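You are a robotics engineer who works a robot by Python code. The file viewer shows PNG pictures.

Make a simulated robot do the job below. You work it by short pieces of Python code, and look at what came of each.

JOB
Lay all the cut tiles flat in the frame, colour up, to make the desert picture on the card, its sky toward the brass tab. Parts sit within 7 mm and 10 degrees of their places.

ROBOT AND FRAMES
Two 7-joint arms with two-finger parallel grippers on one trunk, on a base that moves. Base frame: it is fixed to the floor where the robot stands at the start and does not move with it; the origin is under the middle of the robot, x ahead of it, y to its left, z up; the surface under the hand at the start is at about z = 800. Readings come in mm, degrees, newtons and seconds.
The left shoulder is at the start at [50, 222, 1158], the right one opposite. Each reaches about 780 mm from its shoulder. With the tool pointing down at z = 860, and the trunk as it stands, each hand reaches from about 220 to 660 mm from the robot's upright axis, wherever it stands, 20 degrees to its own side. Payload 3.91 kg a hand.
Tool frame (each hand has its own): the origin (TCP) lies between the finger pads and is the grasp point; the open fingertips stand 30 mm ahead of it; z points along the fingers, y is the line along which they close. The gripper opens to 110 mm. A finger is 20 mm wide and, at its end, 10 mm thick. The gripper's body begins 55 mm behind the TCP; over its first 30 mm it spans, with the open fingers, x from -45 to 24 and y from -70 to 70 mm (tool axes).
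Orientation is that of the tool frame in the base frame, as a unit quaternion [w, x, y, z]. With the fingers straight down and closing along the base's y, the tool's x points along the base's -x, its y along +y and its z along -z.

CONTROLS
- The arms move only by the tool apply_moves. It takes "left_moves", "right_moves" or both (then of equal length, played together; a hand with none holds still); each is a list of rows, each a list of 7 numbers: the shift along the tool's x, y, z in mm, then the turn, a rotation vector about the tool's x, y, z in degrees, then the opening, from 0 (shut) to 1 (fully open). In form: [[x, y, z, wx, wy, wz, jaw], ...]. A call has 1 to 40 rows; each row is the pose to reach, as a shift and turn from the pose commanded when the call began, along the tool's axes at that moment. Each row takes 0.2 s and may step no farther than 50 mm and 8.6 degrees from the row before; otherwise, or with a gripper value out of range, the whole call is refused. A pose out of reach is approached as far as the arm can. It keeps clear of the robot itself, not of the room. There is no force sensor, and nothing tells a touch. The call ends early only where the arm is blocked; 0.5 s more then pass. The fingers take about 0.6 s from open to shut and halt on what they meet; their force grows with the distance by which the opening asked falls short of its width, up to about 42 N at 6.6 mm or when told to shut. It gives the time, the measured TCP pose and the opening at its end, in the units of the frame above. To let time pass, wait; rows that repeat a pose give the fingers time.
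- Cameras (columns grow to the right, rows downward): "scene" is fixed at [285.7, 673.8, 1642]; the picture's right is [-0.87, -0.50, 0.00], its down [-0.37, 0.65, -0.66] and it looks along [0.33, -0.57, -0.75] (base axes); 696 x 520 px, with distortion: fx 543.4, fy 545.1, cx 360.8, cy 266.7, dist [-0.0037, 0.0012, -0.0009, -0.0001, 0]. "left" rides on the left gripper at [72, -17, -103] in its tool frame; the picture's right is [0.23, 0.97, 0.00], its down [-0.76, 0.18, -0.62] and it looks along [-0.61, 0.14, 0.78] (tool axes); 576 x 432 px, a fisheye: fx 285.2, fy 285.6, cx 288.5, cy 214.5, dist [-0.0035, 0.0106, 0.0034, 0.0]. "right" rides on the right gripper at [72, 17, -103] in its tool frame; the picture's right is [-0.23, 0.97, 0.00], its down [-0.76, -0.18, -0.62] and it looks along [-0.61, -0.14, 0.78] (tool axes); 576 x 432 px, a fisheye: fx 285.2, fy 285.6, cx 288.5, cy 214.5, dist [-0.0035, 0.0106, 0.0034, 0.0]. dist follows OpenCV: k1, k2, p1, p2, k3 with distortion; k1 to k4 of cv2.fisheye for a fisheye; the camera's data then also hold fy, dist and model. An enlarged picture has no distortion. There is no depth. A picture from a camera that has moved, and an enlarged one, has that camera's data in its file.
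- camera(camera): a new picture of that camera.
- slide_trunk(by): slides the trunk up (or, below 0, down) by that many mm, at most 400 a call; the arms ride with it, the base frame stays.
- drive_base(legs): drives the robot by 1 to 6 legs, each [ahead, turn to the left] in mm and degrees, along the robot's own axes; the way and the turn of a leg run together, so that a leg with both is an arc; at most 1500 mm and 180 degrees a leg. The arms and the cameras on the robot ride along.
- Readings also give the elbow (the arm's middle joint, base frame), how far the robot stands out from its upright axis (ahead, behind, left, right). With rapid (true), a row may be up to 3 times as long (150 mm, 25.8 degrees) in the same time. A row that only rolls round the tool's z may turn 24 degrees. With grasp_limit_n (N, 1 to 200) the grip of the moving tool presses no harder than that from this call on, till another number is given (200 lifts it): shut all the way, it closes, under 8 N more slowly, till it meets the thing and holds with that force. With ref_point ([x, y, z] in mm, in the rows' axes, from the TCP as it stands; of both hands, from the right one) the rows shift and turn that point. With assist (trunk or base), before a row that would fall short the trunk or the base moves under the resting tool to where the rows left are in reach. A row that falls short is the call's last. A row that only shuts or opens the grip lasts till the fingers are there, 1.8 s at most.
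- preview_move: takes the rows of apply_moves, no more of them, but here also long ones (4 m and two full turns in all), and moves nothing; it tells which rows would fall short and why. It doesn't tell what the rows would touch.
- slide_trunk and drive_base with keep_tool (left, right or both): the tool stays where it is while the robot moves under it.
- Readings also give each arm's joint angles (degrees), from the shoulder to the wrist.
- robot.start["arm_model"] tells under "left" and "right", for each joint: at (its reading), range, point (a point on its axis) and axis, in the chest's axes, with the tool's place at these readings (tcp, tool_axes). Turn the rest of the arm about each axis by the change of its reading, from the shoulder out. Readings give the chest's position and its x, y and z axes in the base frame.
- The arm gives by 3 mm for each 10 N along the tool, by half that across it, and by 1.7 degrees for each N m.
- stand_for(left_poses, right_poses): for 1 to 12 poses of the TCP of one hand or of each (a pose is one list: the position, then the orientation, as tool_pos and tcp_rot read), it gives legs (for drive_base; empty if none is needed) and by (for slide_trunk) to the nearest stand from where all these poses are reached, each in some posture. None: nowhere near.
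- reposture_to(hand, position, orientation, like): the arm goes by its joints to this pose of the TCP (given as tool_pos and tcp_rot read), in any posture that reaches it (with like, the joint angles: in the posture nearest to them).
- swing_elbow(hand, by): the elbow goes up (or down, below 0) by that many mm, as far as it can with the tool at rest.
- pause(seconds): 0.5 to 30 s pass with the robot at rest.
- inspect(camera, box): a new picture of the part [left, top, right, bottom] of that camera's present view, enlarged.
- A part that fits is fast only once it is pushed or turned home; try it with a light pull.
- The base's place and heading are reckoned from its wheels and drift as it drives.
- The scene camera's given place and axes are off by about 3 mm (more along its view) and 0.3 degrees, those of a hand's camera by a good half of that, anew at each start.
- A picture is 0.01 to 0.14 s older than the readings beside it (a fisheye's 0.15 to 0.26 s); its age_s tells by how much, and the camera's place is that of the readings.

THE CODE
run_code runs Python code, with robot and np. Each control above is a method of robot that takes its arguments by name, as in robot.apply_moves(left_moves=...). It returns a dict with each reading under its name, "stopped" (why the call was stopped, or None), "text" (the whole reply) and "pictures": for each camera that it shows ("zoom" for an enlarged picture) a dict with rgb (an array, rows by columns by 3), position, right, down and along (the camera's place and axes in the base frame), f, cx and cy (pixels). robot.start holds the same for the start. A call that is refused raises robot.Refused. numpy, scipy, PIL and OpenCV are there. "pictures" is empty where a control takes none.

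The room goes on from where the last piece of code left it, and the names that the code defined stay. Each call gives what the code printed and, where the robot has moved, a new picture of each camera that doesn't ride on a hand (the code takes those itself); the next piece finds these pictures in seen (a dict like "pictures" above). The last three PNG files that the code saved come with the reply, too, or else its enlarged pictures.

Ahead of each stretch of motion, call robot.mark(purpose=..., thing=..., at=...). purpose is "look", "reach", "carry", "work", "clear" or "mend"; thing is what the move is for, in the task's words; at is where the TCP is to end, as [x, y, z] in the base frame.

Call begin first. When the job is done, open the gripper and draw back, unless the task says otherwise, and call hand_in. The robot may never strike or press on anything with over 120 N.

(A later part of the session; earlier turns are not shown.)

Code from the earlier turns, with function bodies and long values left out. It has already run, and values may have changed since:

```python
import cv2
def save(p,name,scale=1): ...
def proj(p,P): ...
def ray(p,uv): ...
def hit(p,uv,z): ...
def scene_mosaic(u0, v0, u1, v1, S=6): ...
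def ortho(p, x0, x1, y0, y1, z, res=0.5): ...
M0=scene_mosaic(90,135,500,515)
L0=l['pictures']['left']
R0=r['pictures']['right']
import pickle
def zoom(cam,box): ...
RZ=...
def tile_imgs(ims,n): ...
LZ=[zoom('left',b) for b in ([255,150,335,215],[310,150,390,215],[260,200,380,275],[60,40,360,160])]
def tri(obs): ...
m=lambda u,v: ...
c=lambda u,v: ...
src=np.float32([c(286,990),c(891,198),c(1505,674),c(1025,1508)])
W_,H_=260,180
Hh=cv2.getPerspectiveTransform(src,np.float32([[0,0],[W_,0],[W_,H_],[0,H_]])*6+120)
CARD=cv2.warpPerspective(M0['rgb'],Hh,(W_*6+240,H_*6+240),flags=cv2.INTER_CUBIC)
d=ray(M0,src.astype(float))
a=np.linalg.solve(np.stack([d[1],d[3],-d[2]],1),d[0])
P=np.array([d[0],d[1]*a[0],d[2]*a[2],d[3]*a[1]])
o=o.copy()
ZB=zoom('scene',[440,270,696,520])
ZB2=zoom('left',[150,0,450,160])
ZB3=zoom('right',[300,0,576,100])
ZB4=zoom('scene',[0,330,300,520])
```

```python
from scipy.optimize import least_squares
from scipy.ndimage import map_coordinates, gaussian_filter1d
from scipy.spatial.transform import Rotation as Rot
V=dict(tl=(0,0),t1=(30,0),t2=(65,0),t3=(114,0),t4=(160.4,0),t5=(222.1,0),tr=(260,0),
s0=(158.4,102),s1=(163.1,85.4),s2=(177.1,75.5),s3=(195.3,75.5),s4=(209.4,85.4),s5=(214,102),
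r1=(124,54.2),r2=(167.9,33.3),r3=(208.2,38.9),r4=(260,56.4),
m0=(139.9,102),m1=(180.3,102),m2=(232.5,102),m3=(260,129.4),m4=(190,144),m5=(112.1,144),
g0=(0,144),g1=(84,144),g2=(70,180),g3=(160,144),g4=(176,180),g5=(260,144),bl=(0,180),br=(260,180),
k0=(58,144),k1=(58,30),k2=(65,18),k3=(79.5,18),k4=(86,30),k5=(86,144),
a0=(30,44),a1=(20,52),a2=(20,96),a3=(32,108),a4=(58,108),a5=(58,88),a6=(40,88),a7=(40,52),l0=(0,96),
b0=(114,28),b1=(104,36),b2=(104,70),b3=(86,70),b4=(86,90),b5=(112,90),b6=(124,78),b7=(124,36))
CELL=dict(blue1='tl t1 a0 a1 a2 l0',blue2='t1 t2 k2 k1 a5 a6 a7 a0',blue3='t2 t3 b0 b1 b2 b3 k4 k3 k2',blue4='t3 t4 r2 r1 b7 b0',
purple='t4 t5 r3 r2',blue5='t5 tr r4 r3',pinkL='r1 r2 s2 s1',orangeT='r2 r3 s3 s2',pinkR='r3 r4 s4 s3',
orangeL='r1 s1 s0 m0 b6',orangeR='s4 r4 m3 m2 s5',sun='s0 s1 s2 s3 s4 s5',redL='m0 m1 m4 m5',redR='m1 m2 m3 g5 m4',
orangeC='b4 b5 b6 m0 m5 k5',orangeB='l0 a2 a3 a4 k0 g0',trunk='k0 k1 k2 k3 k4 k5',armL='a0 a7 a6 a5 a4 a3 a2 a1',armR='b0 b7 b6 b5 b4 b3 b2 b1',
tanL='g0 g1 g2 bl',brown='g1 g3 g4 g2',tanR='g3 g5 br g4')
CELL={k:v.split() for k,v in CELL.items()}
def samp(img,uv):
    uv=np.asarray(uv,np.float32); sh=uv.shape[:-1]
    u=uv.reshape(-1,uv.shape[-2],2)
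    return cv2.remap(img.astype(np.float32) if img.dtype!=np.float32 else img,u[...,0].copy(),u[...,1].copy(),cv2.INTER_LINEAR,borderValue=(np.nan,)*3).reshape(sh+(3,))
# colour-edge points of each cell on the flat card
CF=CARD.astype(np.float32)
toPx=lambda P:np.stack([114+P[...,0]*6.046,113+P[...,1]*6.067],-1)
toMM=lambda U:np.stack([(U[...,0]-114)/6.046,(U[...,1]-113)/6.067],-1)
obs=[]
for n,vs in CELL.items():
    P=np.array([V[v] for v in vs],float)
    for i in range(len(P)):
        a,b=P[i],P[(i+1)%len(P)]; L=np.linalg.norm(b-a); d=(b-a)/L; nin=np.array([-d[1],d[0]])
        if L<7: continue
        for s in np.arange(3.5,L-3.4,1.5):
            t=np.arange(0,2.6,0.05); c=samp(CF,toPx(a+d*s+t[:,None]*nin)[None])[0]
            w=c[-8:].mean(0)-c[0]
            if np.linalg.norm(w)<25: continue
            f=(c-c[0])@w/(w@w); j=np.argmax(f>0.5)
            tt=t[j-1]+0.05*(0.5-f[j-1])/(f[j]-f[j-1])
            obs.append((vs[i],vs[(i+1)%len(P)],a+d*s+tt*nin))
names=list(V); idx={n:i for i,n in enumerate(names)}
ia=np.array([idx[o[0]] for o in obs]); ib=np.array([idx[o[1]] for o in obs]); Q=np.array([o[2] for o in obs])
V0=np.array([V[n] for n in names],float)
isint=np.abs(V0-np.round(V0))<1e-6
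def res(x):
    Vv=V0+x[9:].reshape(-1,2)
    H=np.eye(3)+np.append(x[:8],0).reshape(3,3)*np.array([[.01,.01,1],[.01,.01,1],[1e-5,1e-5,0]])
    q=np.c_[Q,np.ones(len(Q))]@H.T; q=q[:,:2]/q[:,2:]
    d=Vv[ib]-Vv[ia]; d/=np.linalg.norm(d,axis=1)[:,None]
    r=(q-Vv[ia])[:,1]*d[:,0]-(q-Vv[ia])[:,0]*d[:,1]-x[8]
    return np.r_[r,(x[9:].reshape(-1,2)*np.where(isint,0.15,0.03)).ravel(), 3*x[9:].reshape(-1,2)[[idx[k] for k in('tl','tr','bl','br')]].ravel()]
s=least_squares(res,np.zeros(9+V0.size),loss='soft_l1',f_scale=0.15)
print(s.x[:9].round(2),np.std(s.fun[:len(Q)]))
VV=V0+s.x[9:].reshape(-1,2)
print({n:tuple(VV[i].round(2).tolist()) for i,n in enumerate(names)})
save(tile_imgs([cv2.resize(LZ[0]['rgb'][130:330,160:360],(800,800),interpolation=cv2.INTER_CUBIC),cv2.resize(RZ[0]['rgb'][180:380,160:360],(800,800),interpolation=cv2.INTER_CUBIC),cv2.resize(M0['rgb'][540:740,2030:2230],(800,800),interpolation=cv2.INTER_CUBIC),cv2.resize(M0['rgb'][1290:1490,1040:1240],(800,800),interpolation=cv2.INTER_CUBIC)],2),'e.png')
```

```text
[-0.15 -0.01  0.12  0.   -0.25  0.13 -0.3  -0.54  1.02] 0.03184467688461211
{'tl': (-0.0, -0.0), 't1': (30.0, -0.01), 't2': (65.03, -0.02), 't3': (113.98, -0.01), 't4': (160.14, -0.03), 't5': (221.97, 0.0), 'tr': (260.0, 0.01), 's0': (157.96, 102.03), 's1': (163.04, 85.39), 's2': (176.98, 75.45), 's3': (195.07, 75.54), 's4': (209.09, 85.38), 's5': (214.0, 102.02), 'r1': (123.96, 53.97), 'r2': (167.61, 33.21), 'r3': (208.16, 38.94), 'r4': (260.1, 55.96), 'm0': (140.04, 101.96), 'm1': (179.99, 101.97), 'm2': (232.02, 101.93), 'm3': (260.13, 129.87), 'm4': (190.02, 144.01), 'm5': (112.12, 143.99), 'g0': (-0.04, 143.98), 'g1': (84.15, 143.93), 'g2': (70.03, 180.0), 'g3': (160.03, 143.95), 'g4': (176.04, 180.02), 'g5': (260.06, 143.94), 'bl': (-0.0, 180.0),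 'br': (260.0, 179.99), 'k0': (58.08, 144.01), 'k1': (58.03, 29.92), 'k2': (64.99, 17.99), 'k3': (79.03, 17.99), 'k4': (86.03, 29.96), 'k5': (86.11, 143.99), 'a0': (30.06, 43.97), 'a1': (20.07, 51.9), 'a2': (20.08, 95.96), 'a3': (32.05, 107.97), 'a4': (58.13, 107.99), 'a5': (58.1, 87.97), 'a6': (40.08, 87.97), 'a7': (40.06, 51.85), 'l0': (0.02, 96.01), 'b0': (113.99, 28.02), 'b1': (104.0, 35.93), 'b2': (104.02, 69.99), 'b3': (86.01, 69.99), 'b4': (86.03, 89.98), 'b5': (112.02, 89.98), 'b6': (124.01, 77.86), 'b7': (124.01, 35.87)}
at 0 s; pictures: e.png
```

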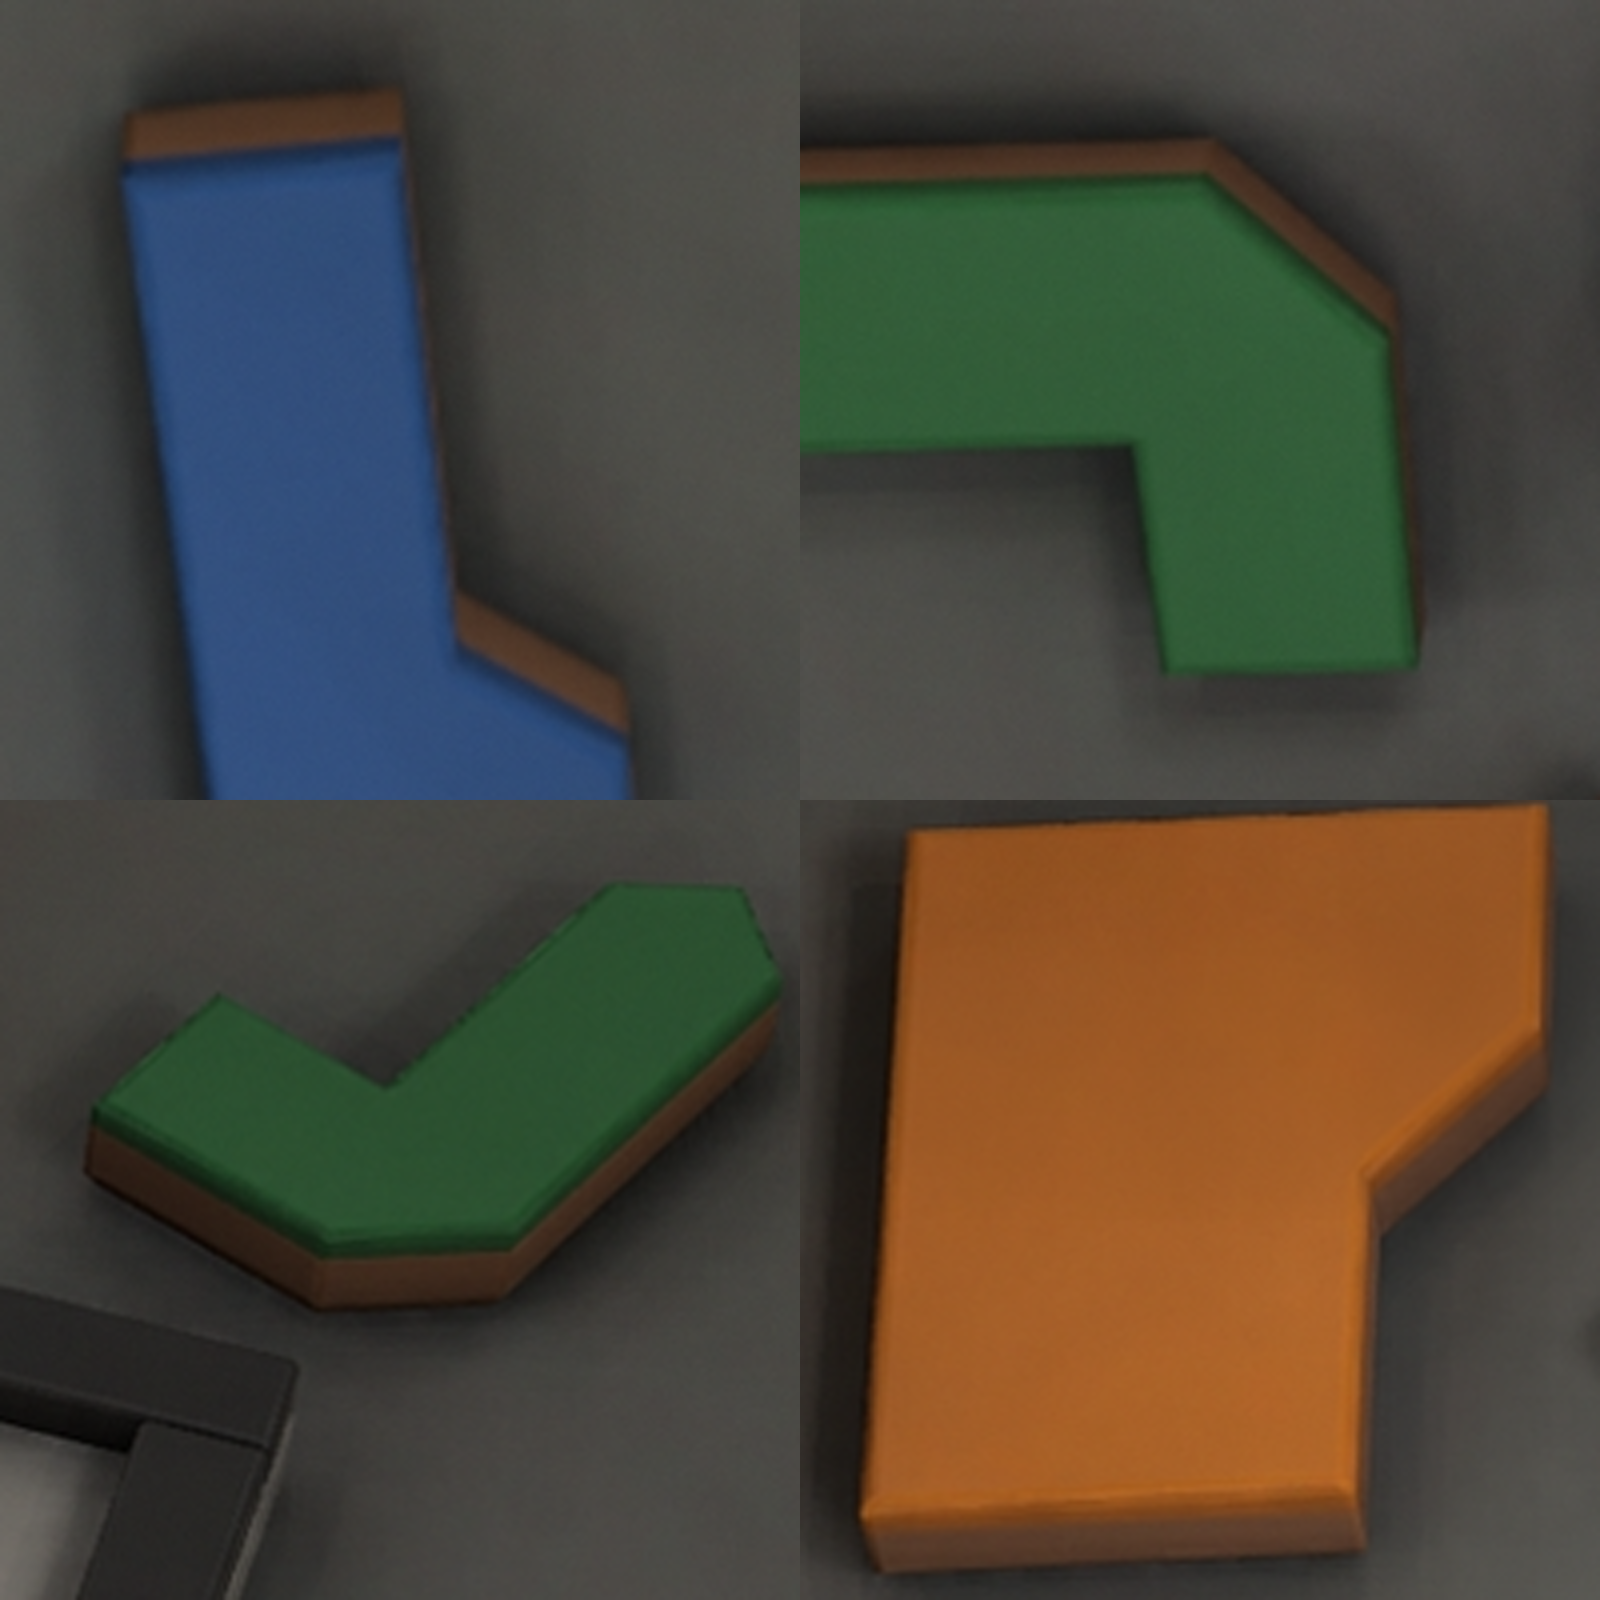

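```python
for i,n in enumerate(names):
    v=VV[i].copy()
    if n not in('t4','s1','s2','s3','s4','r2','r3'): v=np.round(v)
    V[n]=v
V['s1']=np.array([163.0,85.4]);V['s4']=np.array([209.0,85.4]);V['s2']=np.array([176.95,75.5]);V['s3']=np.array([195.05,75.5]);V['t4']=np.array([160.1,0])
def area_c(P):
    x,y=P.T; x2,y2=np.roll(x,-1),np.roll(y,-1); c=x*y2-x2*y; A=c.sum()/2
    return A,np.array([((x+x2)*c).sum(),((y+y2)*c).sum()])/(6*A)
POLY={};CEN={}
for n,vs in CELL.items():
    P=np.array([[V[v][0]-130,90-V[v][1]] for v in vs],float)
    if area_c(P)[0]<0: P=P[::-1]
    CEN[n]=area_c(P)[1]; POLY[n]=P-CEN[n]
def edges(P):
    d=np.roll(P,-1,0)-P; L=np.linalg.norm(d,axis=1); d=d/L[:,None]
    return d,np.stack([d[:,1],-d[:,0]],1),L   # dir, outward normal, length
def inset(P,g):
    d,nn,L=edges(P); n0=np.roll(nn,1,0)
    return P-g*(nn+n0)/(1+(nn*n0).sum(1))[:,None]
def R2(a): 
    a=np.radians(a); return np.array([[np.cos(a),-np.sin(a)],[np.sin(a),np.cos(a)]])
def place(P,pose): return P@R2(pose[2]).T+np.asarray(pose[:2])
seed=dict(tanL=(408,235,485),tanR=(0,370,470),trunk=(0,178,680),blue4=(0,295,662),sun=(0,402,618),orangeB=(0,402,735),orangeC=(0,447,848),orangeR=(0,228,898),blue1=(0,310,1015),blue2=(0,480,1030),armL=(0,350,1138),
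 brown=(0,1215,335),blue5=(0,1248,515),orangeL=(0,1148,532),pinkL=(0,1040,527),purple=(0,1108,620),blue3=(0,1175,715),redL=(0,1302,688),orangeT=(0,1090,838),armR=(0,1118,953),redR=(0,1290,888))
O=ortho(M0,300,1100,-450,550,812,0.6).astype(np.float32)
def chroma(c):
    m=c.mean(-1,keepdims=True); return (c-m)/(m+12)
KO=chroma(cv2.GaussianBlur(O,(0,0),1))
POSE={};COL={}
vis=O.astype(np.uint8).copy()
for n,(_,u,v) in seed.items():
    k=KO[v-2:v+3,u-2:u+3].mean((0,1)); COL[n]=O[v-2:v+3,u-2:u+3].mean((0,1))
    mk=(np.linalg.norm(KO-k,axis=-1)<0.33*np.linalg.norm(k)).astype(np.uint8)
    mk=cv2.morphologyEx(mk,cv2.MORPH_OPEN,np.ones((3,3)))
    _,lab=cv2.connectedComponents(mk); mk=lab==lab[v,u]
    vv,uu=np.nonzero(mk); c=np.array([1100-vv.mean()*0.6,550-uu.mean()*0.6])
    out=[]
    for nm in [q for q in POLY if q[:3]==n[:3]]:
        best=(0,0)
        sub=mk[max(0,v-160):v+160,u-160:u+160]
        for a in np.arange(0,360,2):
            W=place(inset(POLY[nm],1.5),(c[0],c[1],a)); px=np.stack([(550-W[:,1])/0.6-(u-160),(1100-W[:,0])/0.6-max(0,v-160)],1)
            im=np.zeros(sub.shape,np.uint8); cv2.fillPoly(im,[np.round(px*8).astype(np.int32)],1,shift=3)
            iou=(im.astype(bool)&sub).sum()/(im.astype(bool)|sub).sum()
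            if iou>best[0]: best=(round(iou,2),a)
        out.append((best,nm))
    out.sort(reverse=True); print(n,c.round(),out[:2])
    POSE[n]=np.array([c[0],c[1],[o for o in out if o[1]==n][0][0][1]],float)
    W=place(inset(POLY[n],1.5),POSE[n]); px=np.stack([(550-W[:,1])/0.6,(1100-W[:,0])/0.6],1)
    cv2.polylines(vis,[np.round(px*8).astype(np.int32)],True,(255,255,255),1,cv2.LINE_AA,shift=3)
save(vis[200:1250,50:1450],'v.png',1.25)
```

```text
tanL [810. 406.] [((np.float64(0.85), np.int64(72)), 'tanL'), ((np.float64(0.8), np.int64(74)), 'tanR')]
tanR [819. 327.] [((np.float64(0.87), np.int64(26)), 'tanR'), ((np.float64(0.73), np.int64(24)), 'tanL')]
trunk [694. 442.] [((np.float64(0.92), np.int64(96)), 'trunk')]
blue4 [703. 372.] [((np.float64(0.92), np.int64(276)), 'blue4'), ((np.float64(0.87), np.int64(116)), 'blue5')]
sun [729. 308.] [((np.float64(0.84), np.int64(106)), 'sun')]
orangeB [660. 310.] [((np.float64(0.87), np.int64(124)), 'orangeB'), ((np.float64(0.82), np.int64(212)), 'orangeC')]
orangeC [590. 281.] [((np.float64(0.88), np.int64(162)), 'orangeC'), ((np.float64(0.79), np.int64(72)), 'orangeB')]
orangeR [561. 413.] [((np.float64(0.86), np.int64(12)), 'orangeR'), ((np.float64(0.73), np.int64(46)), 'orangeC')]
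blue1 [487. 367.] [((np.float64(0.92), np.int64(194)), 'blue1'), ((np.float64(0.74), np.int64(186)), 'blue2')]
blue2 [478. 260.] [((np.float64(0.9), np.int64(288)), 'blue2'), ((np.float64(0.76), np.int64(298)), 'blue1')]
armL [425. 335.] [((np.float64(0.9), np.int64(356)), 'armL'), ((np.float64(0.65), np.int64(222)), 'armR')]
brown [ 895. -179.] [((np.float64(0.71), np.int64(10)), 'brown')]
blue5 [ 790. -200.] [((np.float64(0.93), np.int64(130)), 'blue5'), ((np.float64(0.85), np.int64(188)), 'blue4')]
orangeL [ 780. -139.] [((np.float64(0.76), np.int64(106)), 'orangeL'), ((np.float64(0.72), np.int64(324)), 'orangeT')]
pinkL [784. -73.] [((np.float64(0.83), np.int64(354)), 'pinkL'), ((np.float64(0.79), np.int64(300)), 'pinkR')]
purple [ 729. -114.] [((np.float64(0.91), np.int64(100)), 'purple')]
blue3 [ 671. -150.] [((np.float64(0.88), np.int64(166)), 'blue3'), ((np.float64(0.57), np.int64(164)), 'blue2')]
redL [ 689. -235.] [((np.float64(0.86), np.int64(346)), 'redL'), ((np.float64(0.74), np.int64(344)), 'redR')]
orangeT [ 598. -105.] [((np.float64(0.86), np.int64(24)), 'orangeT'), ((np.float64(0.67), np.int64(354)), 'orangeR')]
armR [ 529. -125.] [((np.float64(0.89), np.int64(168)), 'armR'), ((np.float64(0.65), np.int64(304)), 'armL')]
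redR [ 568. -223.] [((np.float64(0.81), np.int64(78)), 'redL'), ((np.float64(0.74), np.int64(276)), 'redR')]
at 0 s; pictures: v.png
```

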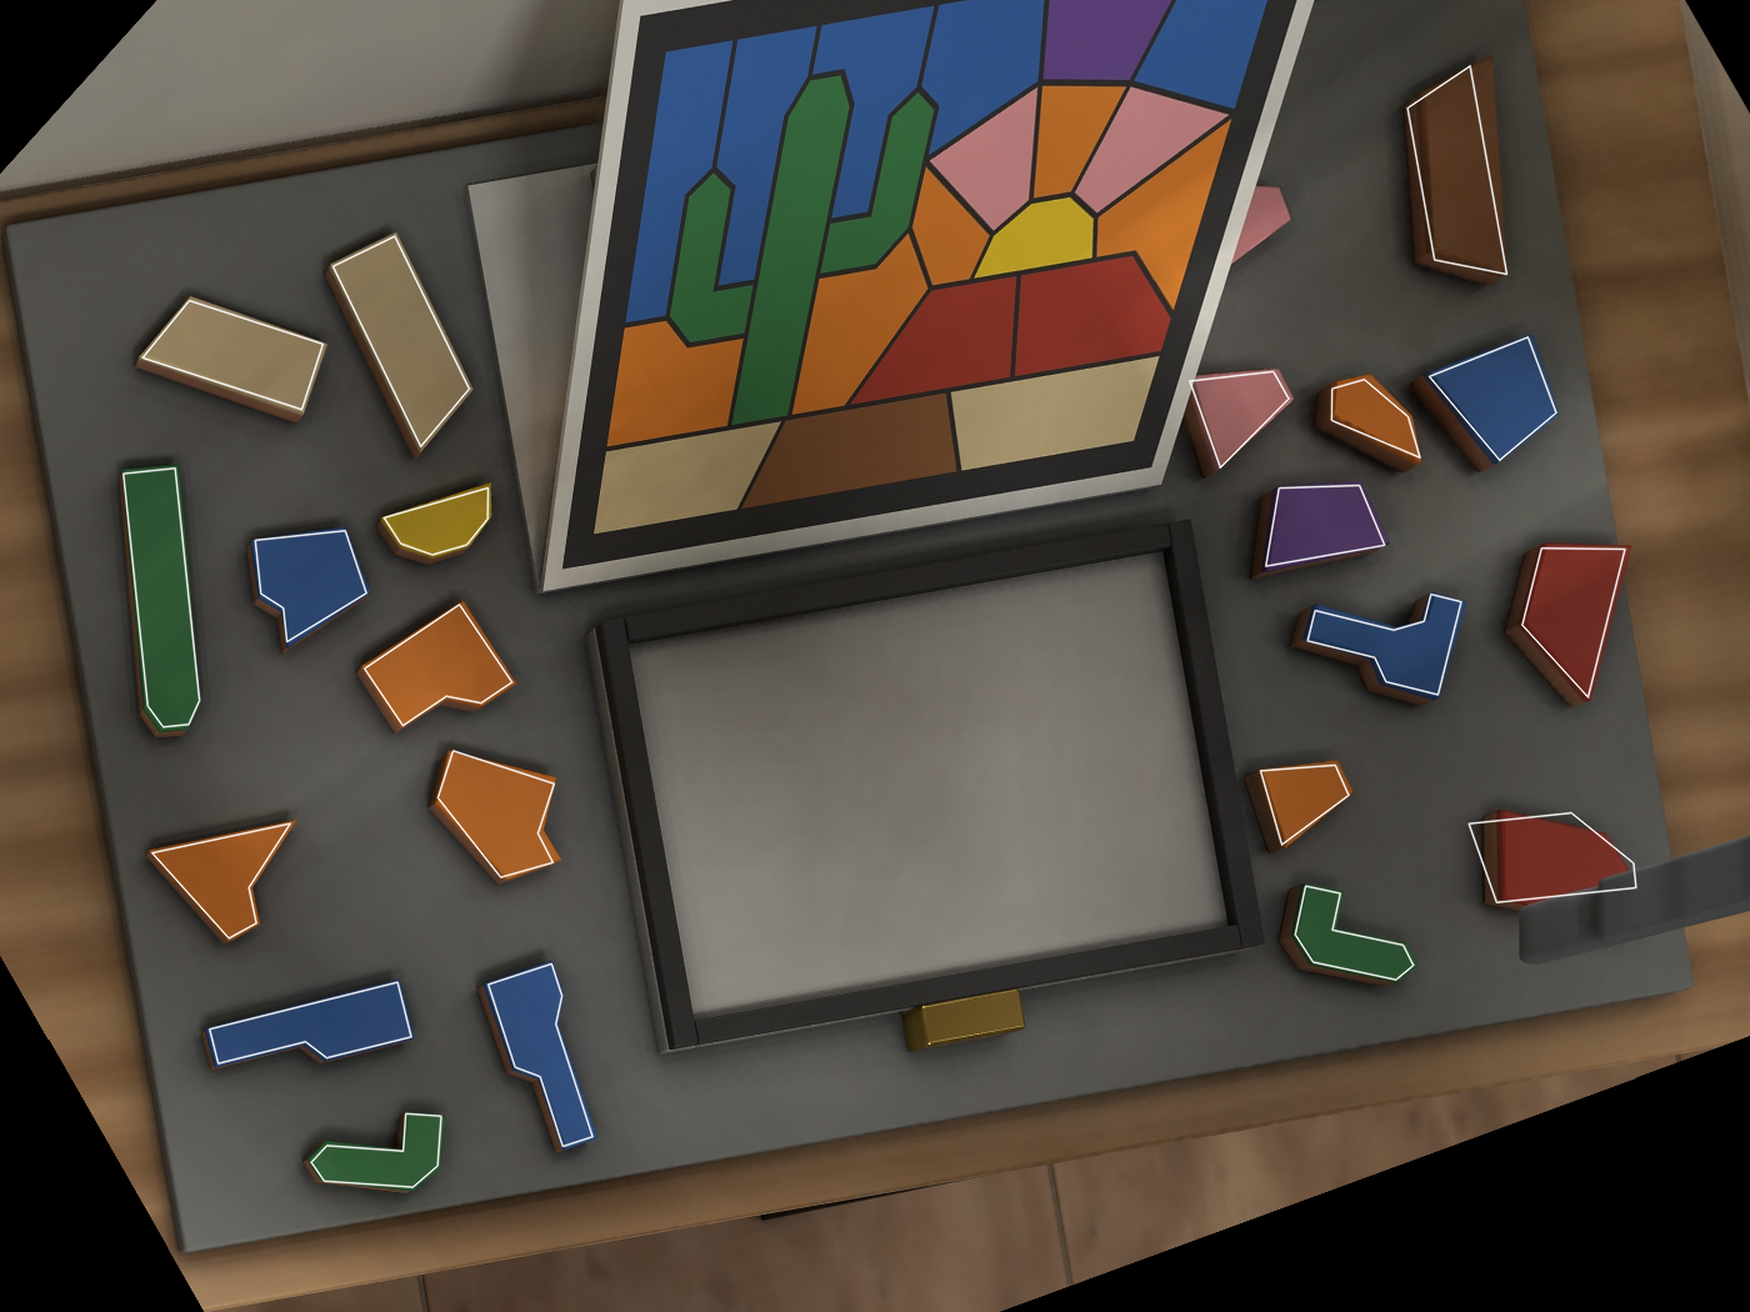

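```python
lib=r'''
from matplotlib.path import Path as _P
''' 
def inpoly(pts,P):
    x=pts[:,0][:,None];y=pts[:,1][:,None]; x1,y1=P.T; x2,y2=np.roll(P,-1,0).T
    c=((y1>y)!=(y2>y))&(x<(x2-x1)*(y-y1)/(y2-y1+1e-12)+x1)
    return c.sum(1)%2==1
def rv(v): return Rot.from_rotvec(np.radians(v)).as_matrix()
def Rz(a): return rv([0,0,a])
def q2R(q): return Rot.from_quat([q[1],q[2],q[3],q[0]]).as_matrix()
def R2q(R): q=Rot.from_matrix(R).as_quat(); return [q[3],q[0],q[1],q[2]]
# parameters: name -> value; priors: name -> (mean, sigma)
PAR={};PRI={}
def addp(k,v,sig,mean=None):
    PAR[k]=np.array(v,float).ravel(); PRI[k]=(PAR[k].copy() if mean is None else np.array(mean,float),np.broadcast_to(np.array(sig,float),PAR[k].shape).copy())
addp('c_scene',np.zeros(6),[3,3,5,.3,.3,.3]); addp('c_left',np.zeros(6),[1.7,1.7,2.5,.17,.17,.17]); addp('c_right',np.zeros(6),[1.7,1.7,2.5,.17,.17,.17])
addp('z0',[802],20); addp('mt',[0,0],0.02); addp('H',[10],3); addp('tc',[3],2); addp('rr',[1],0.7); addp('g',[1.5],2); addp('sc',[0],0.02)
addp('fdim',[131,91,12,6,5],[5,5,3,3,3]); addp('bias',[0,0,0],0.3)
addp('frame',[607,68,99.7],50)
POSE['brown']=np.array([896,-181,4.]);POSE['redR']=np.array([567,-229,258.]);POSE['orangeL']=np.array([781,-141,112.])
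def kab(A,B):
    a=A-A.mean(0);b=B-B.mean(0); th=np.degrees(np.arctan2((a[:,0]*b[:,1]-a[:,1]*b[:,0]).sum(),(a*b).sum()))
    return np.r_[B.mean(0)-R2(th)@A.mean(0),th]
print(POLY['pinkR']+CEN['pinkR'])
IM=[]
def campose(im,P=None):
    P=P or PAR; p=im['pic']; Rc=np.stack([p['right'],p['down'],p['along']],1)
    U,_,Vt=np.linalg.svd(Rc); Rc=U@Vt; o=np.array(p['position'],float)
    c=P['c_'+im['cam']]; o=o+Rc@c[:3]; Rc=Rc@rv(c[3:])
    for key,piv in im.get('corr',[]):
        s=P[key]; Rs=rv(s[3:]); o=piv+Rs@(o-piv)+s[:3]; Rc=Rs@Rc
    return o,Rc
def cpic(im):
    o,Rc=campose(im); p=dict(im['pic']); p.update(position=o,right=Rc[:,0],down=Rc[:,1],along=Rc[:,2]); return p
def matz(xy,P=None):
    P=P or PAR; return P['z0'][0]+np.radians(P['mt'][0])*(xy[0]-620)+np.radians(P['mt'][1])*(xy[1]-70)
OBJ={}  # key -> dict(name, kind: mat|floor|held|frame)
def objpose(k,P=None):
    P=P or PAR; ob=OBJ[k]; v=P[k]
    if ob['kind']=='held':
        return v[:3],rv([v[3],v[4],0])@Rz(v[5])
    z=matz(v,P)+(P['fdim'][3] if ob['kind'] in('floor','frame') else 0)
    return np.array([v[0],v[1],z]),rv([P['mt'][1],-P['mt'][0],0])@Rz(v[2])
def objedges(k,P=None):
    P=P or PAR; ob=OBJ[k]
    if ob['kind']=='frame':
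        a,b,w,_,h=P['fdim']; I=np.array([[-a,-b],[-a,b],[a,b],[a,-b]]); Oo=np.array([[-a-w,-b-w],[a+w,-b-w],[a+w,b+w],[-a-w,b+w]])
        e1=edges(I);e2=edges(Oo)
        return np.r_[I,Oo],np.r_[e1[0],e2[0]],np.r_[e1[1],e2[1]],np.r_[e1[2],e2[2]],h,h,0.4
    Q=inset(POLY[ob['name']]*(1+P['sc'][0]),P['g'][0]); d,nn,L=edges(Q)
    return Q,d,nn,L,P['H'][0],P['tc'][0],P['rr'][0]
def box_hit(o,X,c,R,lo,hi):
    ol=R.T@(o-c); dl=(X-o)@R; dl=np.where(np.abs(dl)<1e-9,1e-9,dl)
    t1=(np.array(lo)-ol)/dl;t2=(np.array(hi)-ol)/dl
    tn=np.minimum(t1,t2).max(1);tf=np.maximum(t1,t2).min(1)
    return (tn<tf)&(tf>0)&(tn<1.0)
def extract(im,k,sw=2.0,step=1.5):
    p=cpic(im); img=im['f']; t,Ro=objpose(k); A,d,nn,L,H,tc,rr=objedges(k); isf=OBJ[k]['kind']=='frame'
    ol=Ro.T@(p['position']-t); ee=[];X=[];N=[];D=[];near=[]
    for i in range(len(A)):
        if L[i]<7: continue
        s=np.arange(2.5,L[i]-2.4,step*(2 if isf else 1)); s=s+(L[i]-2.5-s[-1])/2
        nr=nn[i]@(ol[:2]-A[i])>0
        x=np.c_[A[i]+s[:,None]*d[i],np.full(len(s),H-tc if nr else H-0.5*rr)]
        X.append(x);ee+=[i]*len(s);near+=[nr]*len(s);N+=[np.r_[nn[i],0]]*len(s);D+=[np.r_[d[i],0]]*len(s)
    X=np.concatenate(X)@Ro.T+t;N=np.array(N)@Ro.T;D=np.array(D)@Ro.T;ee=np.array(ee);near=np.array(near)
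    ok=(X-p['position'])@p['along']>20
    u=proj(p,X); h,w=img.shape[:2]; ok&=(u[:,0]>4)&(u[:,0]<w-5)&(u[:,1]>4)&(u[:,1]<h-5)
    if ok.sum()<3: return None
    o=p['position']
    for c,R,lo,hi in im.get('boxes',[]): ok&=~box_hit(o,X,c,R,lo,hi)
    for k2 in im['objs']:
        if k2==k or k2=='frame' and isf: continue
        t2,Rr=objpose(k2); A2,_,_,_,H2,_,_=objedges(k2)
        o2=Rr.T@(o-t2); X2=(X-t2)@Rr
        for zz in ((H2,) if k2=='frame' else (H2,H2/2,0)):
            s=(zz-o2[2])/(X2[:,2]-o2[2]); q=o2[:2]+s[:,None]*(X2[:,:2]-o2[:2])
            if k2=='frame': continue
            ok&=~((s<1.02)&inpoly(q,inset(A2,-0.4)))
    if ok.sum()<3: return None
    X,N,D,ee,near,u=X[ok],N[ok],D[ok],ee[ok],near[ok],u[ok]
    td=proj(p,X+D*0.5)-u; tl=np.linalg.norm(td,axis=1)*2; td/=np.linalg.norm(td,axis=1)[:,None]
    nd=np.stack([td[:,1],-td[:,0]],1); sg=((proj(p,X+N*0.5)-u)*nd).sum(1); nd*=np.sign(sg)[:,None]
    ppm=float(np.median(np.maximum(tl,np.abs(sg)*2)))
    Wd=max(sw*ppm,2.5); m=3.0; ts=np.arange(-Wd-m-2,Wd+m+.01,0.25)
    c=np.mean([samp(img,u[:,None]+ts[None,:,None]*nd[:,None]+(a*step*tl)[:,None,None]*td[:,None]) for a in(-.4,-.2,0,.2,.4)],0)
    good=np.isfinite(c).all((1,2)); c=np.nan_to_num(c)
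    if isf:
        S=np.log(c.mean(-1)+8); G=gaussian_filter1d(S,3,axis=1,order=1)*4; thr=0.05
        good&=c[:,(ts>-Wd-m)&(ts<0)].mean(-1).min(1)<55
    else:
        K=chroma(c); kr=chroma(COL[OBJ[k]['name']]); kin=K[:,:6].mean(1)
        ci=(kin@kr)/np.linalg.norm(kr)**2
        good&=(np.linalg.norm(kin-kr,axis=1)<0.45*np.linalg.norm(kr)+0.03)
        if good.sum()<3: return None
        k0=np.median(kin[good],0); S=np.linalg.norm(K-k0,axis=-1)/np.linalg.norm(k0)
        S=np.minimum(S,0.9); G=gaussian_filter1d(S,3,axis=1,order=1)*4; thr=0.035
        G=G*(np.maximum.accumulate(S,1)<0.88)
    G=np.where(np.abs(ts)<=Wd,G,0); j=G.argmax(1); r=np.arange(len(j)); good&=(G[r,j]>thr)&(np.abs(ts[j])<Wd-0.3)
    out=np.zeros(len(j)); nb=10
    for i in np.nonzero(good)[0]:
        a=max(0,j[i]-nb);b=min(len(ts)-1,j[i]+nb); seg=c[i,a:b+1]; wv=seg[-1]-seg[0]
        if not isf:
            mid=(seg[0]+seg[-1])/2 if False else None
        if wv@wv<60: good[i]=False; continue
        f=np.clip((seg-seg[0])@wv/(wv@wv),0,1); out[i]=ts[b]-np.trapezoid(f,ts[a:b+1])
        if abs(out[i]-ts[j[i]])>1.8: good[i]=False
    if good.sum()<3: return None
    uv=u[good]+out[good,None]*nd[good]
    q=dict(im['pic']); q.update(right=np.array([1.,0,0]),down=np.array([0,1.,0]),along=np.array([0,0,1.]))
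    wgt=np.ones(good.sum())
    if not isf and OBJ[k]['name'][:3] in('ora','bro','red'): wgt[near[good]]=0.4
    return dict(im=im,k=k,e=ee[good],uv=uv,d=ray(q,uv),ppm=ppm,w=wgt,near=near[good])
def resid(ob,P,cache=None):
    cache={} if cache is None else cache; im=ob['im'];k=ob['k']
    if id(im) not in cache: cache[id(im)]=campose(im,P)
    if k not in cache: cache[k]=(objpose(k,P),objedges(k,P))
    o,Rc=cache[id(im)]; (t,Ro),(A,d,nn,L,H,tc,rr)=cache[k]
    ol=Ro.T@(o-t); dl=ob['d']@(Ro.T@Rc).T; n=nn[ob['e']]
    a0=((ol[:2]-A[ob['e']])*n).sum(1); da=(dl[:,:2]*n).sum(1); dz=dl[:,2]; s=np.hypot(da,dz); ua,uz=-dz/s,da/s
    r=np.where(da<0,a0*ua+(ol[2]-(H-tc))*uz,(a0+rr)*ua+(ol[2]-(H-rr))*uz-rr)
    return r-P['bias'][['scene','left','right'].index(im['cam'])]/ob['ppm']*(OBJ[k]['kind']!='frame')
def deps(ob):
    return ['c_'+ob['im']['cam'],ob['k'],'z0','mt','H','tc','rr','g','sc','fdim','bias']+[c[0] for c in ob['im'].get('corr',[])]
def solve(obs,free,it=6,verbose=True,fs=2.0):
    free=[k for k in free]; off={};n=0
    for k in free: off[k]=n;n+=len(PAR[k])
    for _ in range(it):
        Hs=np.zeros((n,n));gv=np.zeros(n); cache={}; pc={}
        allr=[]
        for ob in obs:
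            r=resid(ob,PAR,cache); sig=np.hypot(0.5/ob['ppm'],0.06)/ob['w']; allr.append(r)
            cnt=np.bincount(ob['e'])[ob['e']]
            w=1/sig/np.sqrt(1+(r/sig/fs)**2)/np.sqrt(np.maximum(1,cnt/4))
            cols=[];J=[]
            for k in deps(ob):
                if k not in off: continue
                for i in range(len(PAR[k])):
                    if (k,i) not in pc:
                        P=dict(PAR);P[k]=PAR[k].copy();P[k][i]+=1e-4;pc[k,i]=(P,{})
                    P,cc=pc[k,i]; J.append((resid(ob,P,cc)-r)/1e-4*w);cols.append(off[k]+i)
            if not J: continue
            J=np.array(J);Hs[np.ix_(cols,cols)]+=J@J.T;gv[cols]+=J@(r*w)
        for k in free:
            s=slice(off[k],off[k]+len(PAR[k]));mu,sg=PRI[k];Hs[s,s]+=np.diag(1/sg**2);gv[s]+=(PAR[k]-mu)/sg**2
        dx=-np.linalg.solve(Hs,gv)
        for k in free: PAR[k]=PAR[k]+dx[off[k]:off[k]+len(PAR[k])]
        if np.abs(dx).max()<0.005: break
    sd=np.sqrt(np.diag(np.linalg.inv(Hs))); allr=np.concatenate(allr)
    if verbose: print('n',len(allr),'med|r| %.3f'%np.median(np.abs(allr)),'frac>0.5 %.2f'%(np.abs(allr)>0.5).mean())
    return {k:sd[off[k]:off[k]+len(PAR[k])] for k in free}
def getobs(ims,sw,keys=None):
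    out=[]
    for im in ims:
        for k in im['objs']:
            if keys is None or k in keys:
                e=extract(im,k,sw)
                if e: out.append(e)
    return out
def overlay(im,obs=(),S=2,crop=None):
    p=cpic(im); v=cv2.resize(p['rgb'],None,fx=S,fy=S,interpolation=cv2.INTER_CUBIC)
    for k in im['objs']:
        t,Ro=objpose(k);A,d,nn,L,H,tc,rr=objedges(k)
        for i in range(len(A)):
            X=np.c_[A[i]+np.linspace(0,L[i],8)[:,None]*d[i],np.full(8,H-0.5*rr)]@Ro.T+t
            if ((X-p['position'])@p['along']).min()<20: continue
            u=(proj(p,X)+0.5)*S-0.5
            if np.abs(u).max()<2e4: cv2.polylines(v,[np.round(u*8).astype(np.int32)],False,(255,255,255),1,cv2.LINE_AA,shift=3)
    for ob in obs:
        if ob['im'] is im:
            r=resid(ob,PAR)
            for u,e in zip(ob['uv'],r): cv2.circle(v,tuple(np.round((u+0.5)*S-0.5).astype(int).tolist()),1,(0,255,0) if abs(e)<0.4 else (255,0,255),-1)
    return v
def addim(pic,cam,objs,**kw):
    im=dict(pic=pic,cam=cam,objs=list(objs),f=pic['rgb'].astype(np.float32),**kw); return im
def handboxes(pos,R,op,m=1.5):
    pos=np.array(pos,float)
    return [(pos,R,[-10-m,op/2-m,-60],[10+m,op/2+16,30+m]),(pos,R,[-10-m,-op/2-16,-60],[10+m,-op/2+m,30+m]),(pos,R,[-47,-72,-85],[26,72,-53])]
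Pp=inset(POLY['pinkR'],1.5); print(Pp+CEN['pinkR'])
```

```text
[[ 65.05        14.5       ]
 [ 79.           4.6       ]
 [130.          34.        ]
 [ 78.15755008  51.05765641]]
[[ 66.84599613  15.06476834]
 [ 79.08393654   6.37977837]
 [126.34400584  33.62381832]
 [ 79.07646489  49.17619816]]
at 0 s; pictures: none, as the robot has not moved
```

```python
P_=POLY['pinkR']+CEN['pinkR']
i3=np.argmin(np.linalg.norm(P_-[65,14.5],axis=1)); i4=np.argmin(np.linalg.norm(P_-[79,4.6],axis=1))
a=hit(M0,np.array([[876/.7,231/.7],[906/.7,233/.7]]),812)[:,:2]
c1=kab(Pp[[i3,i4]],a);c2=kab(Pp[[i4,i3]],a);print(a,c1,c2)
POSE['pinkR']=c1 if c1[1]>c2[1] else c2; COL['pinkR']=COL['pinkL']
for n in POSE:
    OBJ[n]=dict(name=n,kind='mat'); addp(n,POSE[n],[10,10,10])
OBJ['frame']=dict(name='frame',kind='frame')
TN=list(POLY); ALL=TN+['frame']
st=robot.start
bx=handboxes(st['right_tool_pos'],q2R(st['right_tcp_rot']),110,5)+handboxes(st['left_tool_pos'],q2R(st['left_tcp_rot']),110,5)
imS=addim(M0,'scene',ALL,boxes=bx)
for sw in(5,3,2):
    ob=getobs([imS],sw); solve(ob,ALL+(['fdim','g','tc'] if sw<4 else []),fs=6 if sw>2 else 2)
print({k:PAR[k].round(2) for k in('fdim','g','tc','frame')})
v=overlay(imS,ob,1); save(v[100:800,1150:2350],'v1.png',1.5); save(v[1100:2020,330:2000],'v2.png',1.1)
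```

```text
[[ 890.19169326  -93.44965767]
 [ 874.86819215 -100.2706978 ]] [ 888.56807967 -121.57792694 -120.64197599] [876.49180574 -72.14242853  59.35802401]
n 2720 med|r| 0.874 frac>0.5 0.75
n 2736 med|r| 0.112 frac>0.5 0.03
n 2956 med|r| 0.077 frac>0.5 0.03
{'fdim': array([132.19,  92.12,  11.52,   6.28,   5.02]), 'g': array([0.33]), 'tc': array([2.46]), 'frame': array([603.92,  73.35,  99.97])}
at 0 s; pictures: v1.png, v2.png
```

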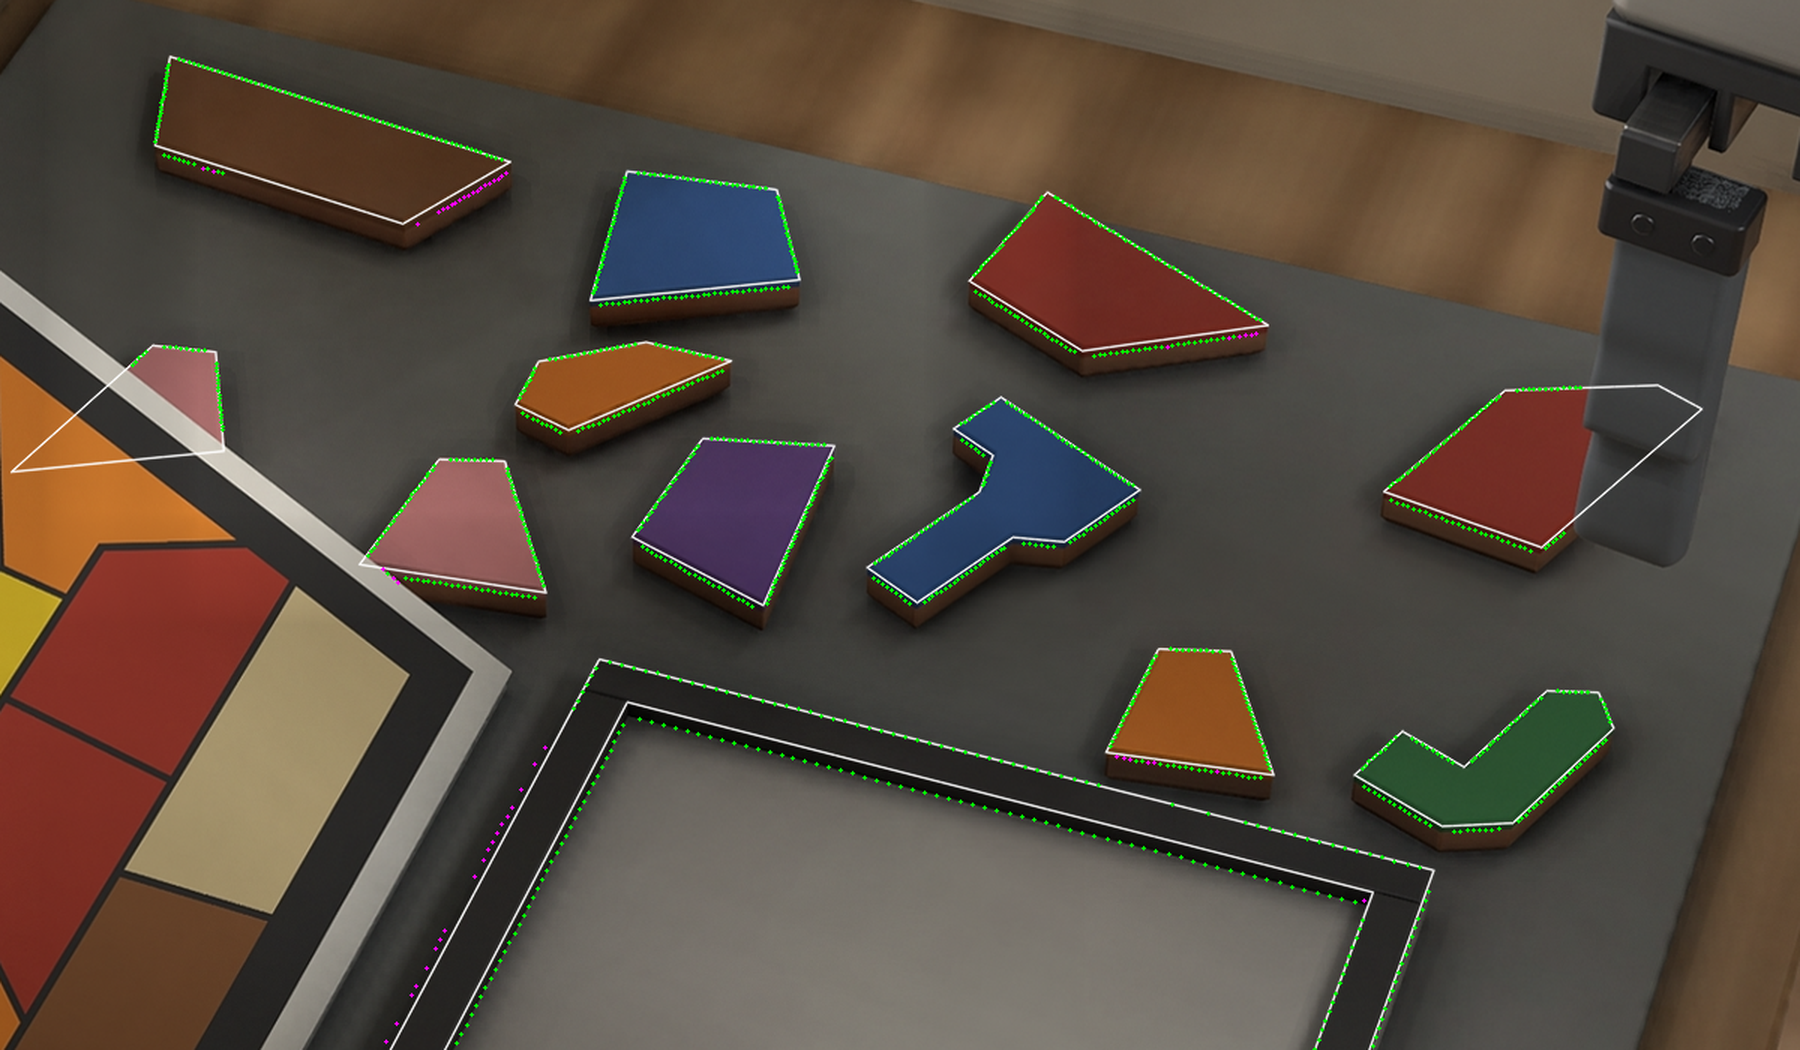

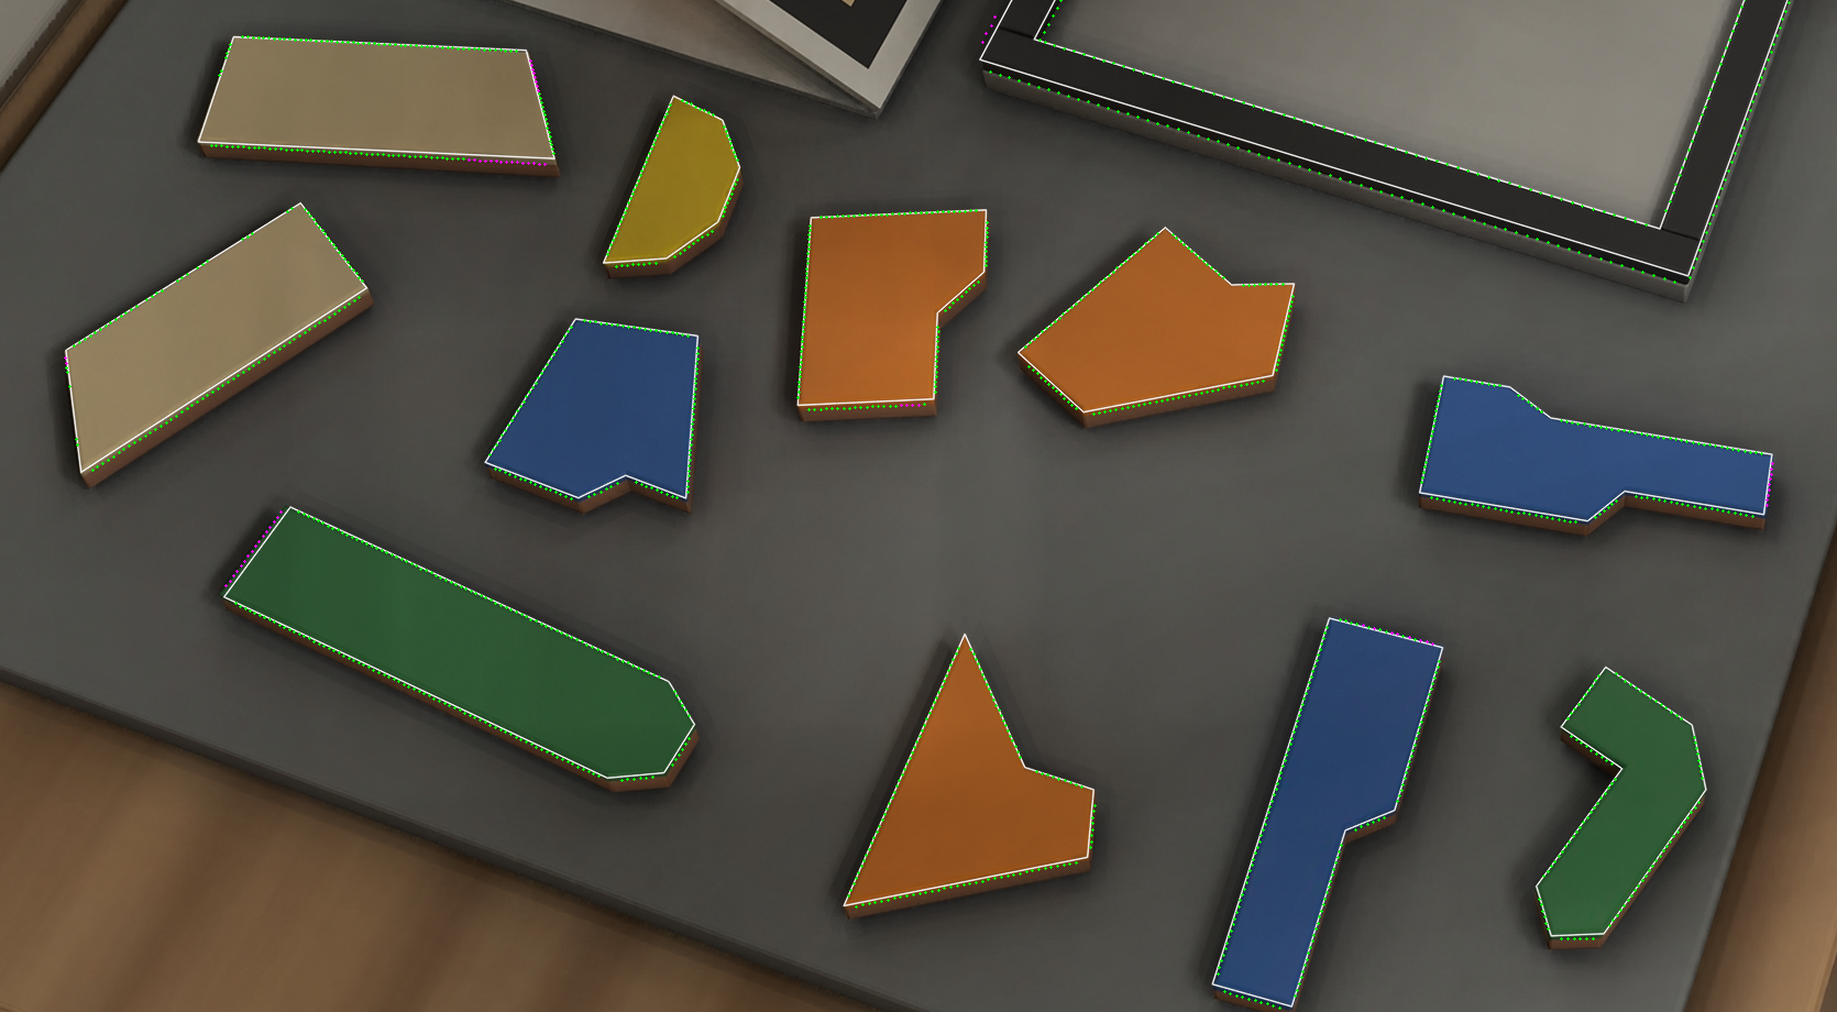

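```python
RZ+= [zoom('right',b) for b in ([270,100,380,200],[400,50,490,130],[300,170,400,250])]
LZ+= [zoom('left',b) for b in ([170,160,270,230],[40,150,120,220])]
addp('sh0L',np.zeros(6),[.3,.3,.3,.03,.03,.03]);addp('sh0R',np.zeros(6),[.3,.3,.3,.03,.03,.03])
imR=[addim(q,'right',ALL,boxes=bx,corr=[('sh0R',np.array(st['right_tool_pos']))]) for i,q in enumerate(RZ) if i not in (4,)]
imL=[addim(q,'left',ALL,boxes=bx,corr=[('sh0L',np.array(st['left_tool_pos']))]) for i,q in enumerate(LZ) if i!=3]
obS=ob
for cam,ims in(('right',imR),('left',imL)):
    for sw in (7,5,3,2):
        o2=getobs(ims,sw); solve(o2,['c_'+cam],fs=8 if sw>3 else 2)
    print(cam,PAR['c_'+cam].round(2))
G=['c_scene','c_left','c_right','z0','mt','tc','rr','g','sc','fdim','bias','sh0L','sh0R']
for sw in(2,1.2):
    ob=getobs([imS]+imR+imL,sw); sd=solve(ob,ALL+G)
for k in G+['frame']: print(k,PAR[k].round(3),sd[k].round(2))
save(tile_imgs([overlay(i,ob,1) for i in imR],3),'v1.png')
```

```text
n 2041 med|r| 0.487 frac>0.5 0.49
n 1313 med|r| 0.400 frac>0.5 0.42
n 1427 med|r| 0.318 frac>0.5 0.35
n 1146 med|r| 0.280 frac>0.5 0.24
right [-1.02 11.2   6.64  1.03  0.16 -0.22]
n 1131 med|r| 0.242 frac>0.5 0.25
n 1269 med|r| 0.197 frac>0.5 0.13
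n 1320 med|r| 0.210 frac>0.5 0.10
n 1324 med|r| 0.214 frac>0.5 0.09
left [-3.450e+00 -3.370e+00  1.017e+01  2.000e-02  1.100e-01 -1.000e-02]
n 5314 med|r| 0.079 frac>0.5 0.06
n 5379 med|r| 0.082 frac>0.5 0.04
c_scene [-2.032 -2.828 -1.713 -0.163  0.328  0.004] [1.55 1.36 2.8  0.04 0.07 0.08]
c_left [ 0.38  -1.89   5.064  0.07   0.025  0.169] [1.15 1.18 1.58 0.06 0.07 0.08]
c_right [-0.863  4.391  1.442  0.43   0.421  0.135] [1.18 1.12 1.52 0.05 0.07 0.08]
z0 [808.739] [2.01]
mt [ 0.011 -0.009] [0.02 0.02]
tc [2.235] [0.21]
rr [-0.138] [0.34]
g [0.681] [0.04]
sc [0.007] [0.]
fdim [131.159  91.202  11.593   5.057   4.751] [0.47 0.33 0.12 0.29 0.27]
bias [-0.324 -0.275 -0.284] [0.1 0.1 0.1]
sh0L [-0.003  0.011 -0.094  0.003  0.002 -0.004] [0.3  0.3  0.3  0.03 0.03 0.03]
sh0R [ 0.111 -0.053  0.069  0.017  0.013  0.005] [0.3  0.3  0.3  0.03 0.03 0.03]
frame [598.071  75.577  99.929] [1.33 1.11 0.1 ]
at 0 s; pictures: v1.png
```

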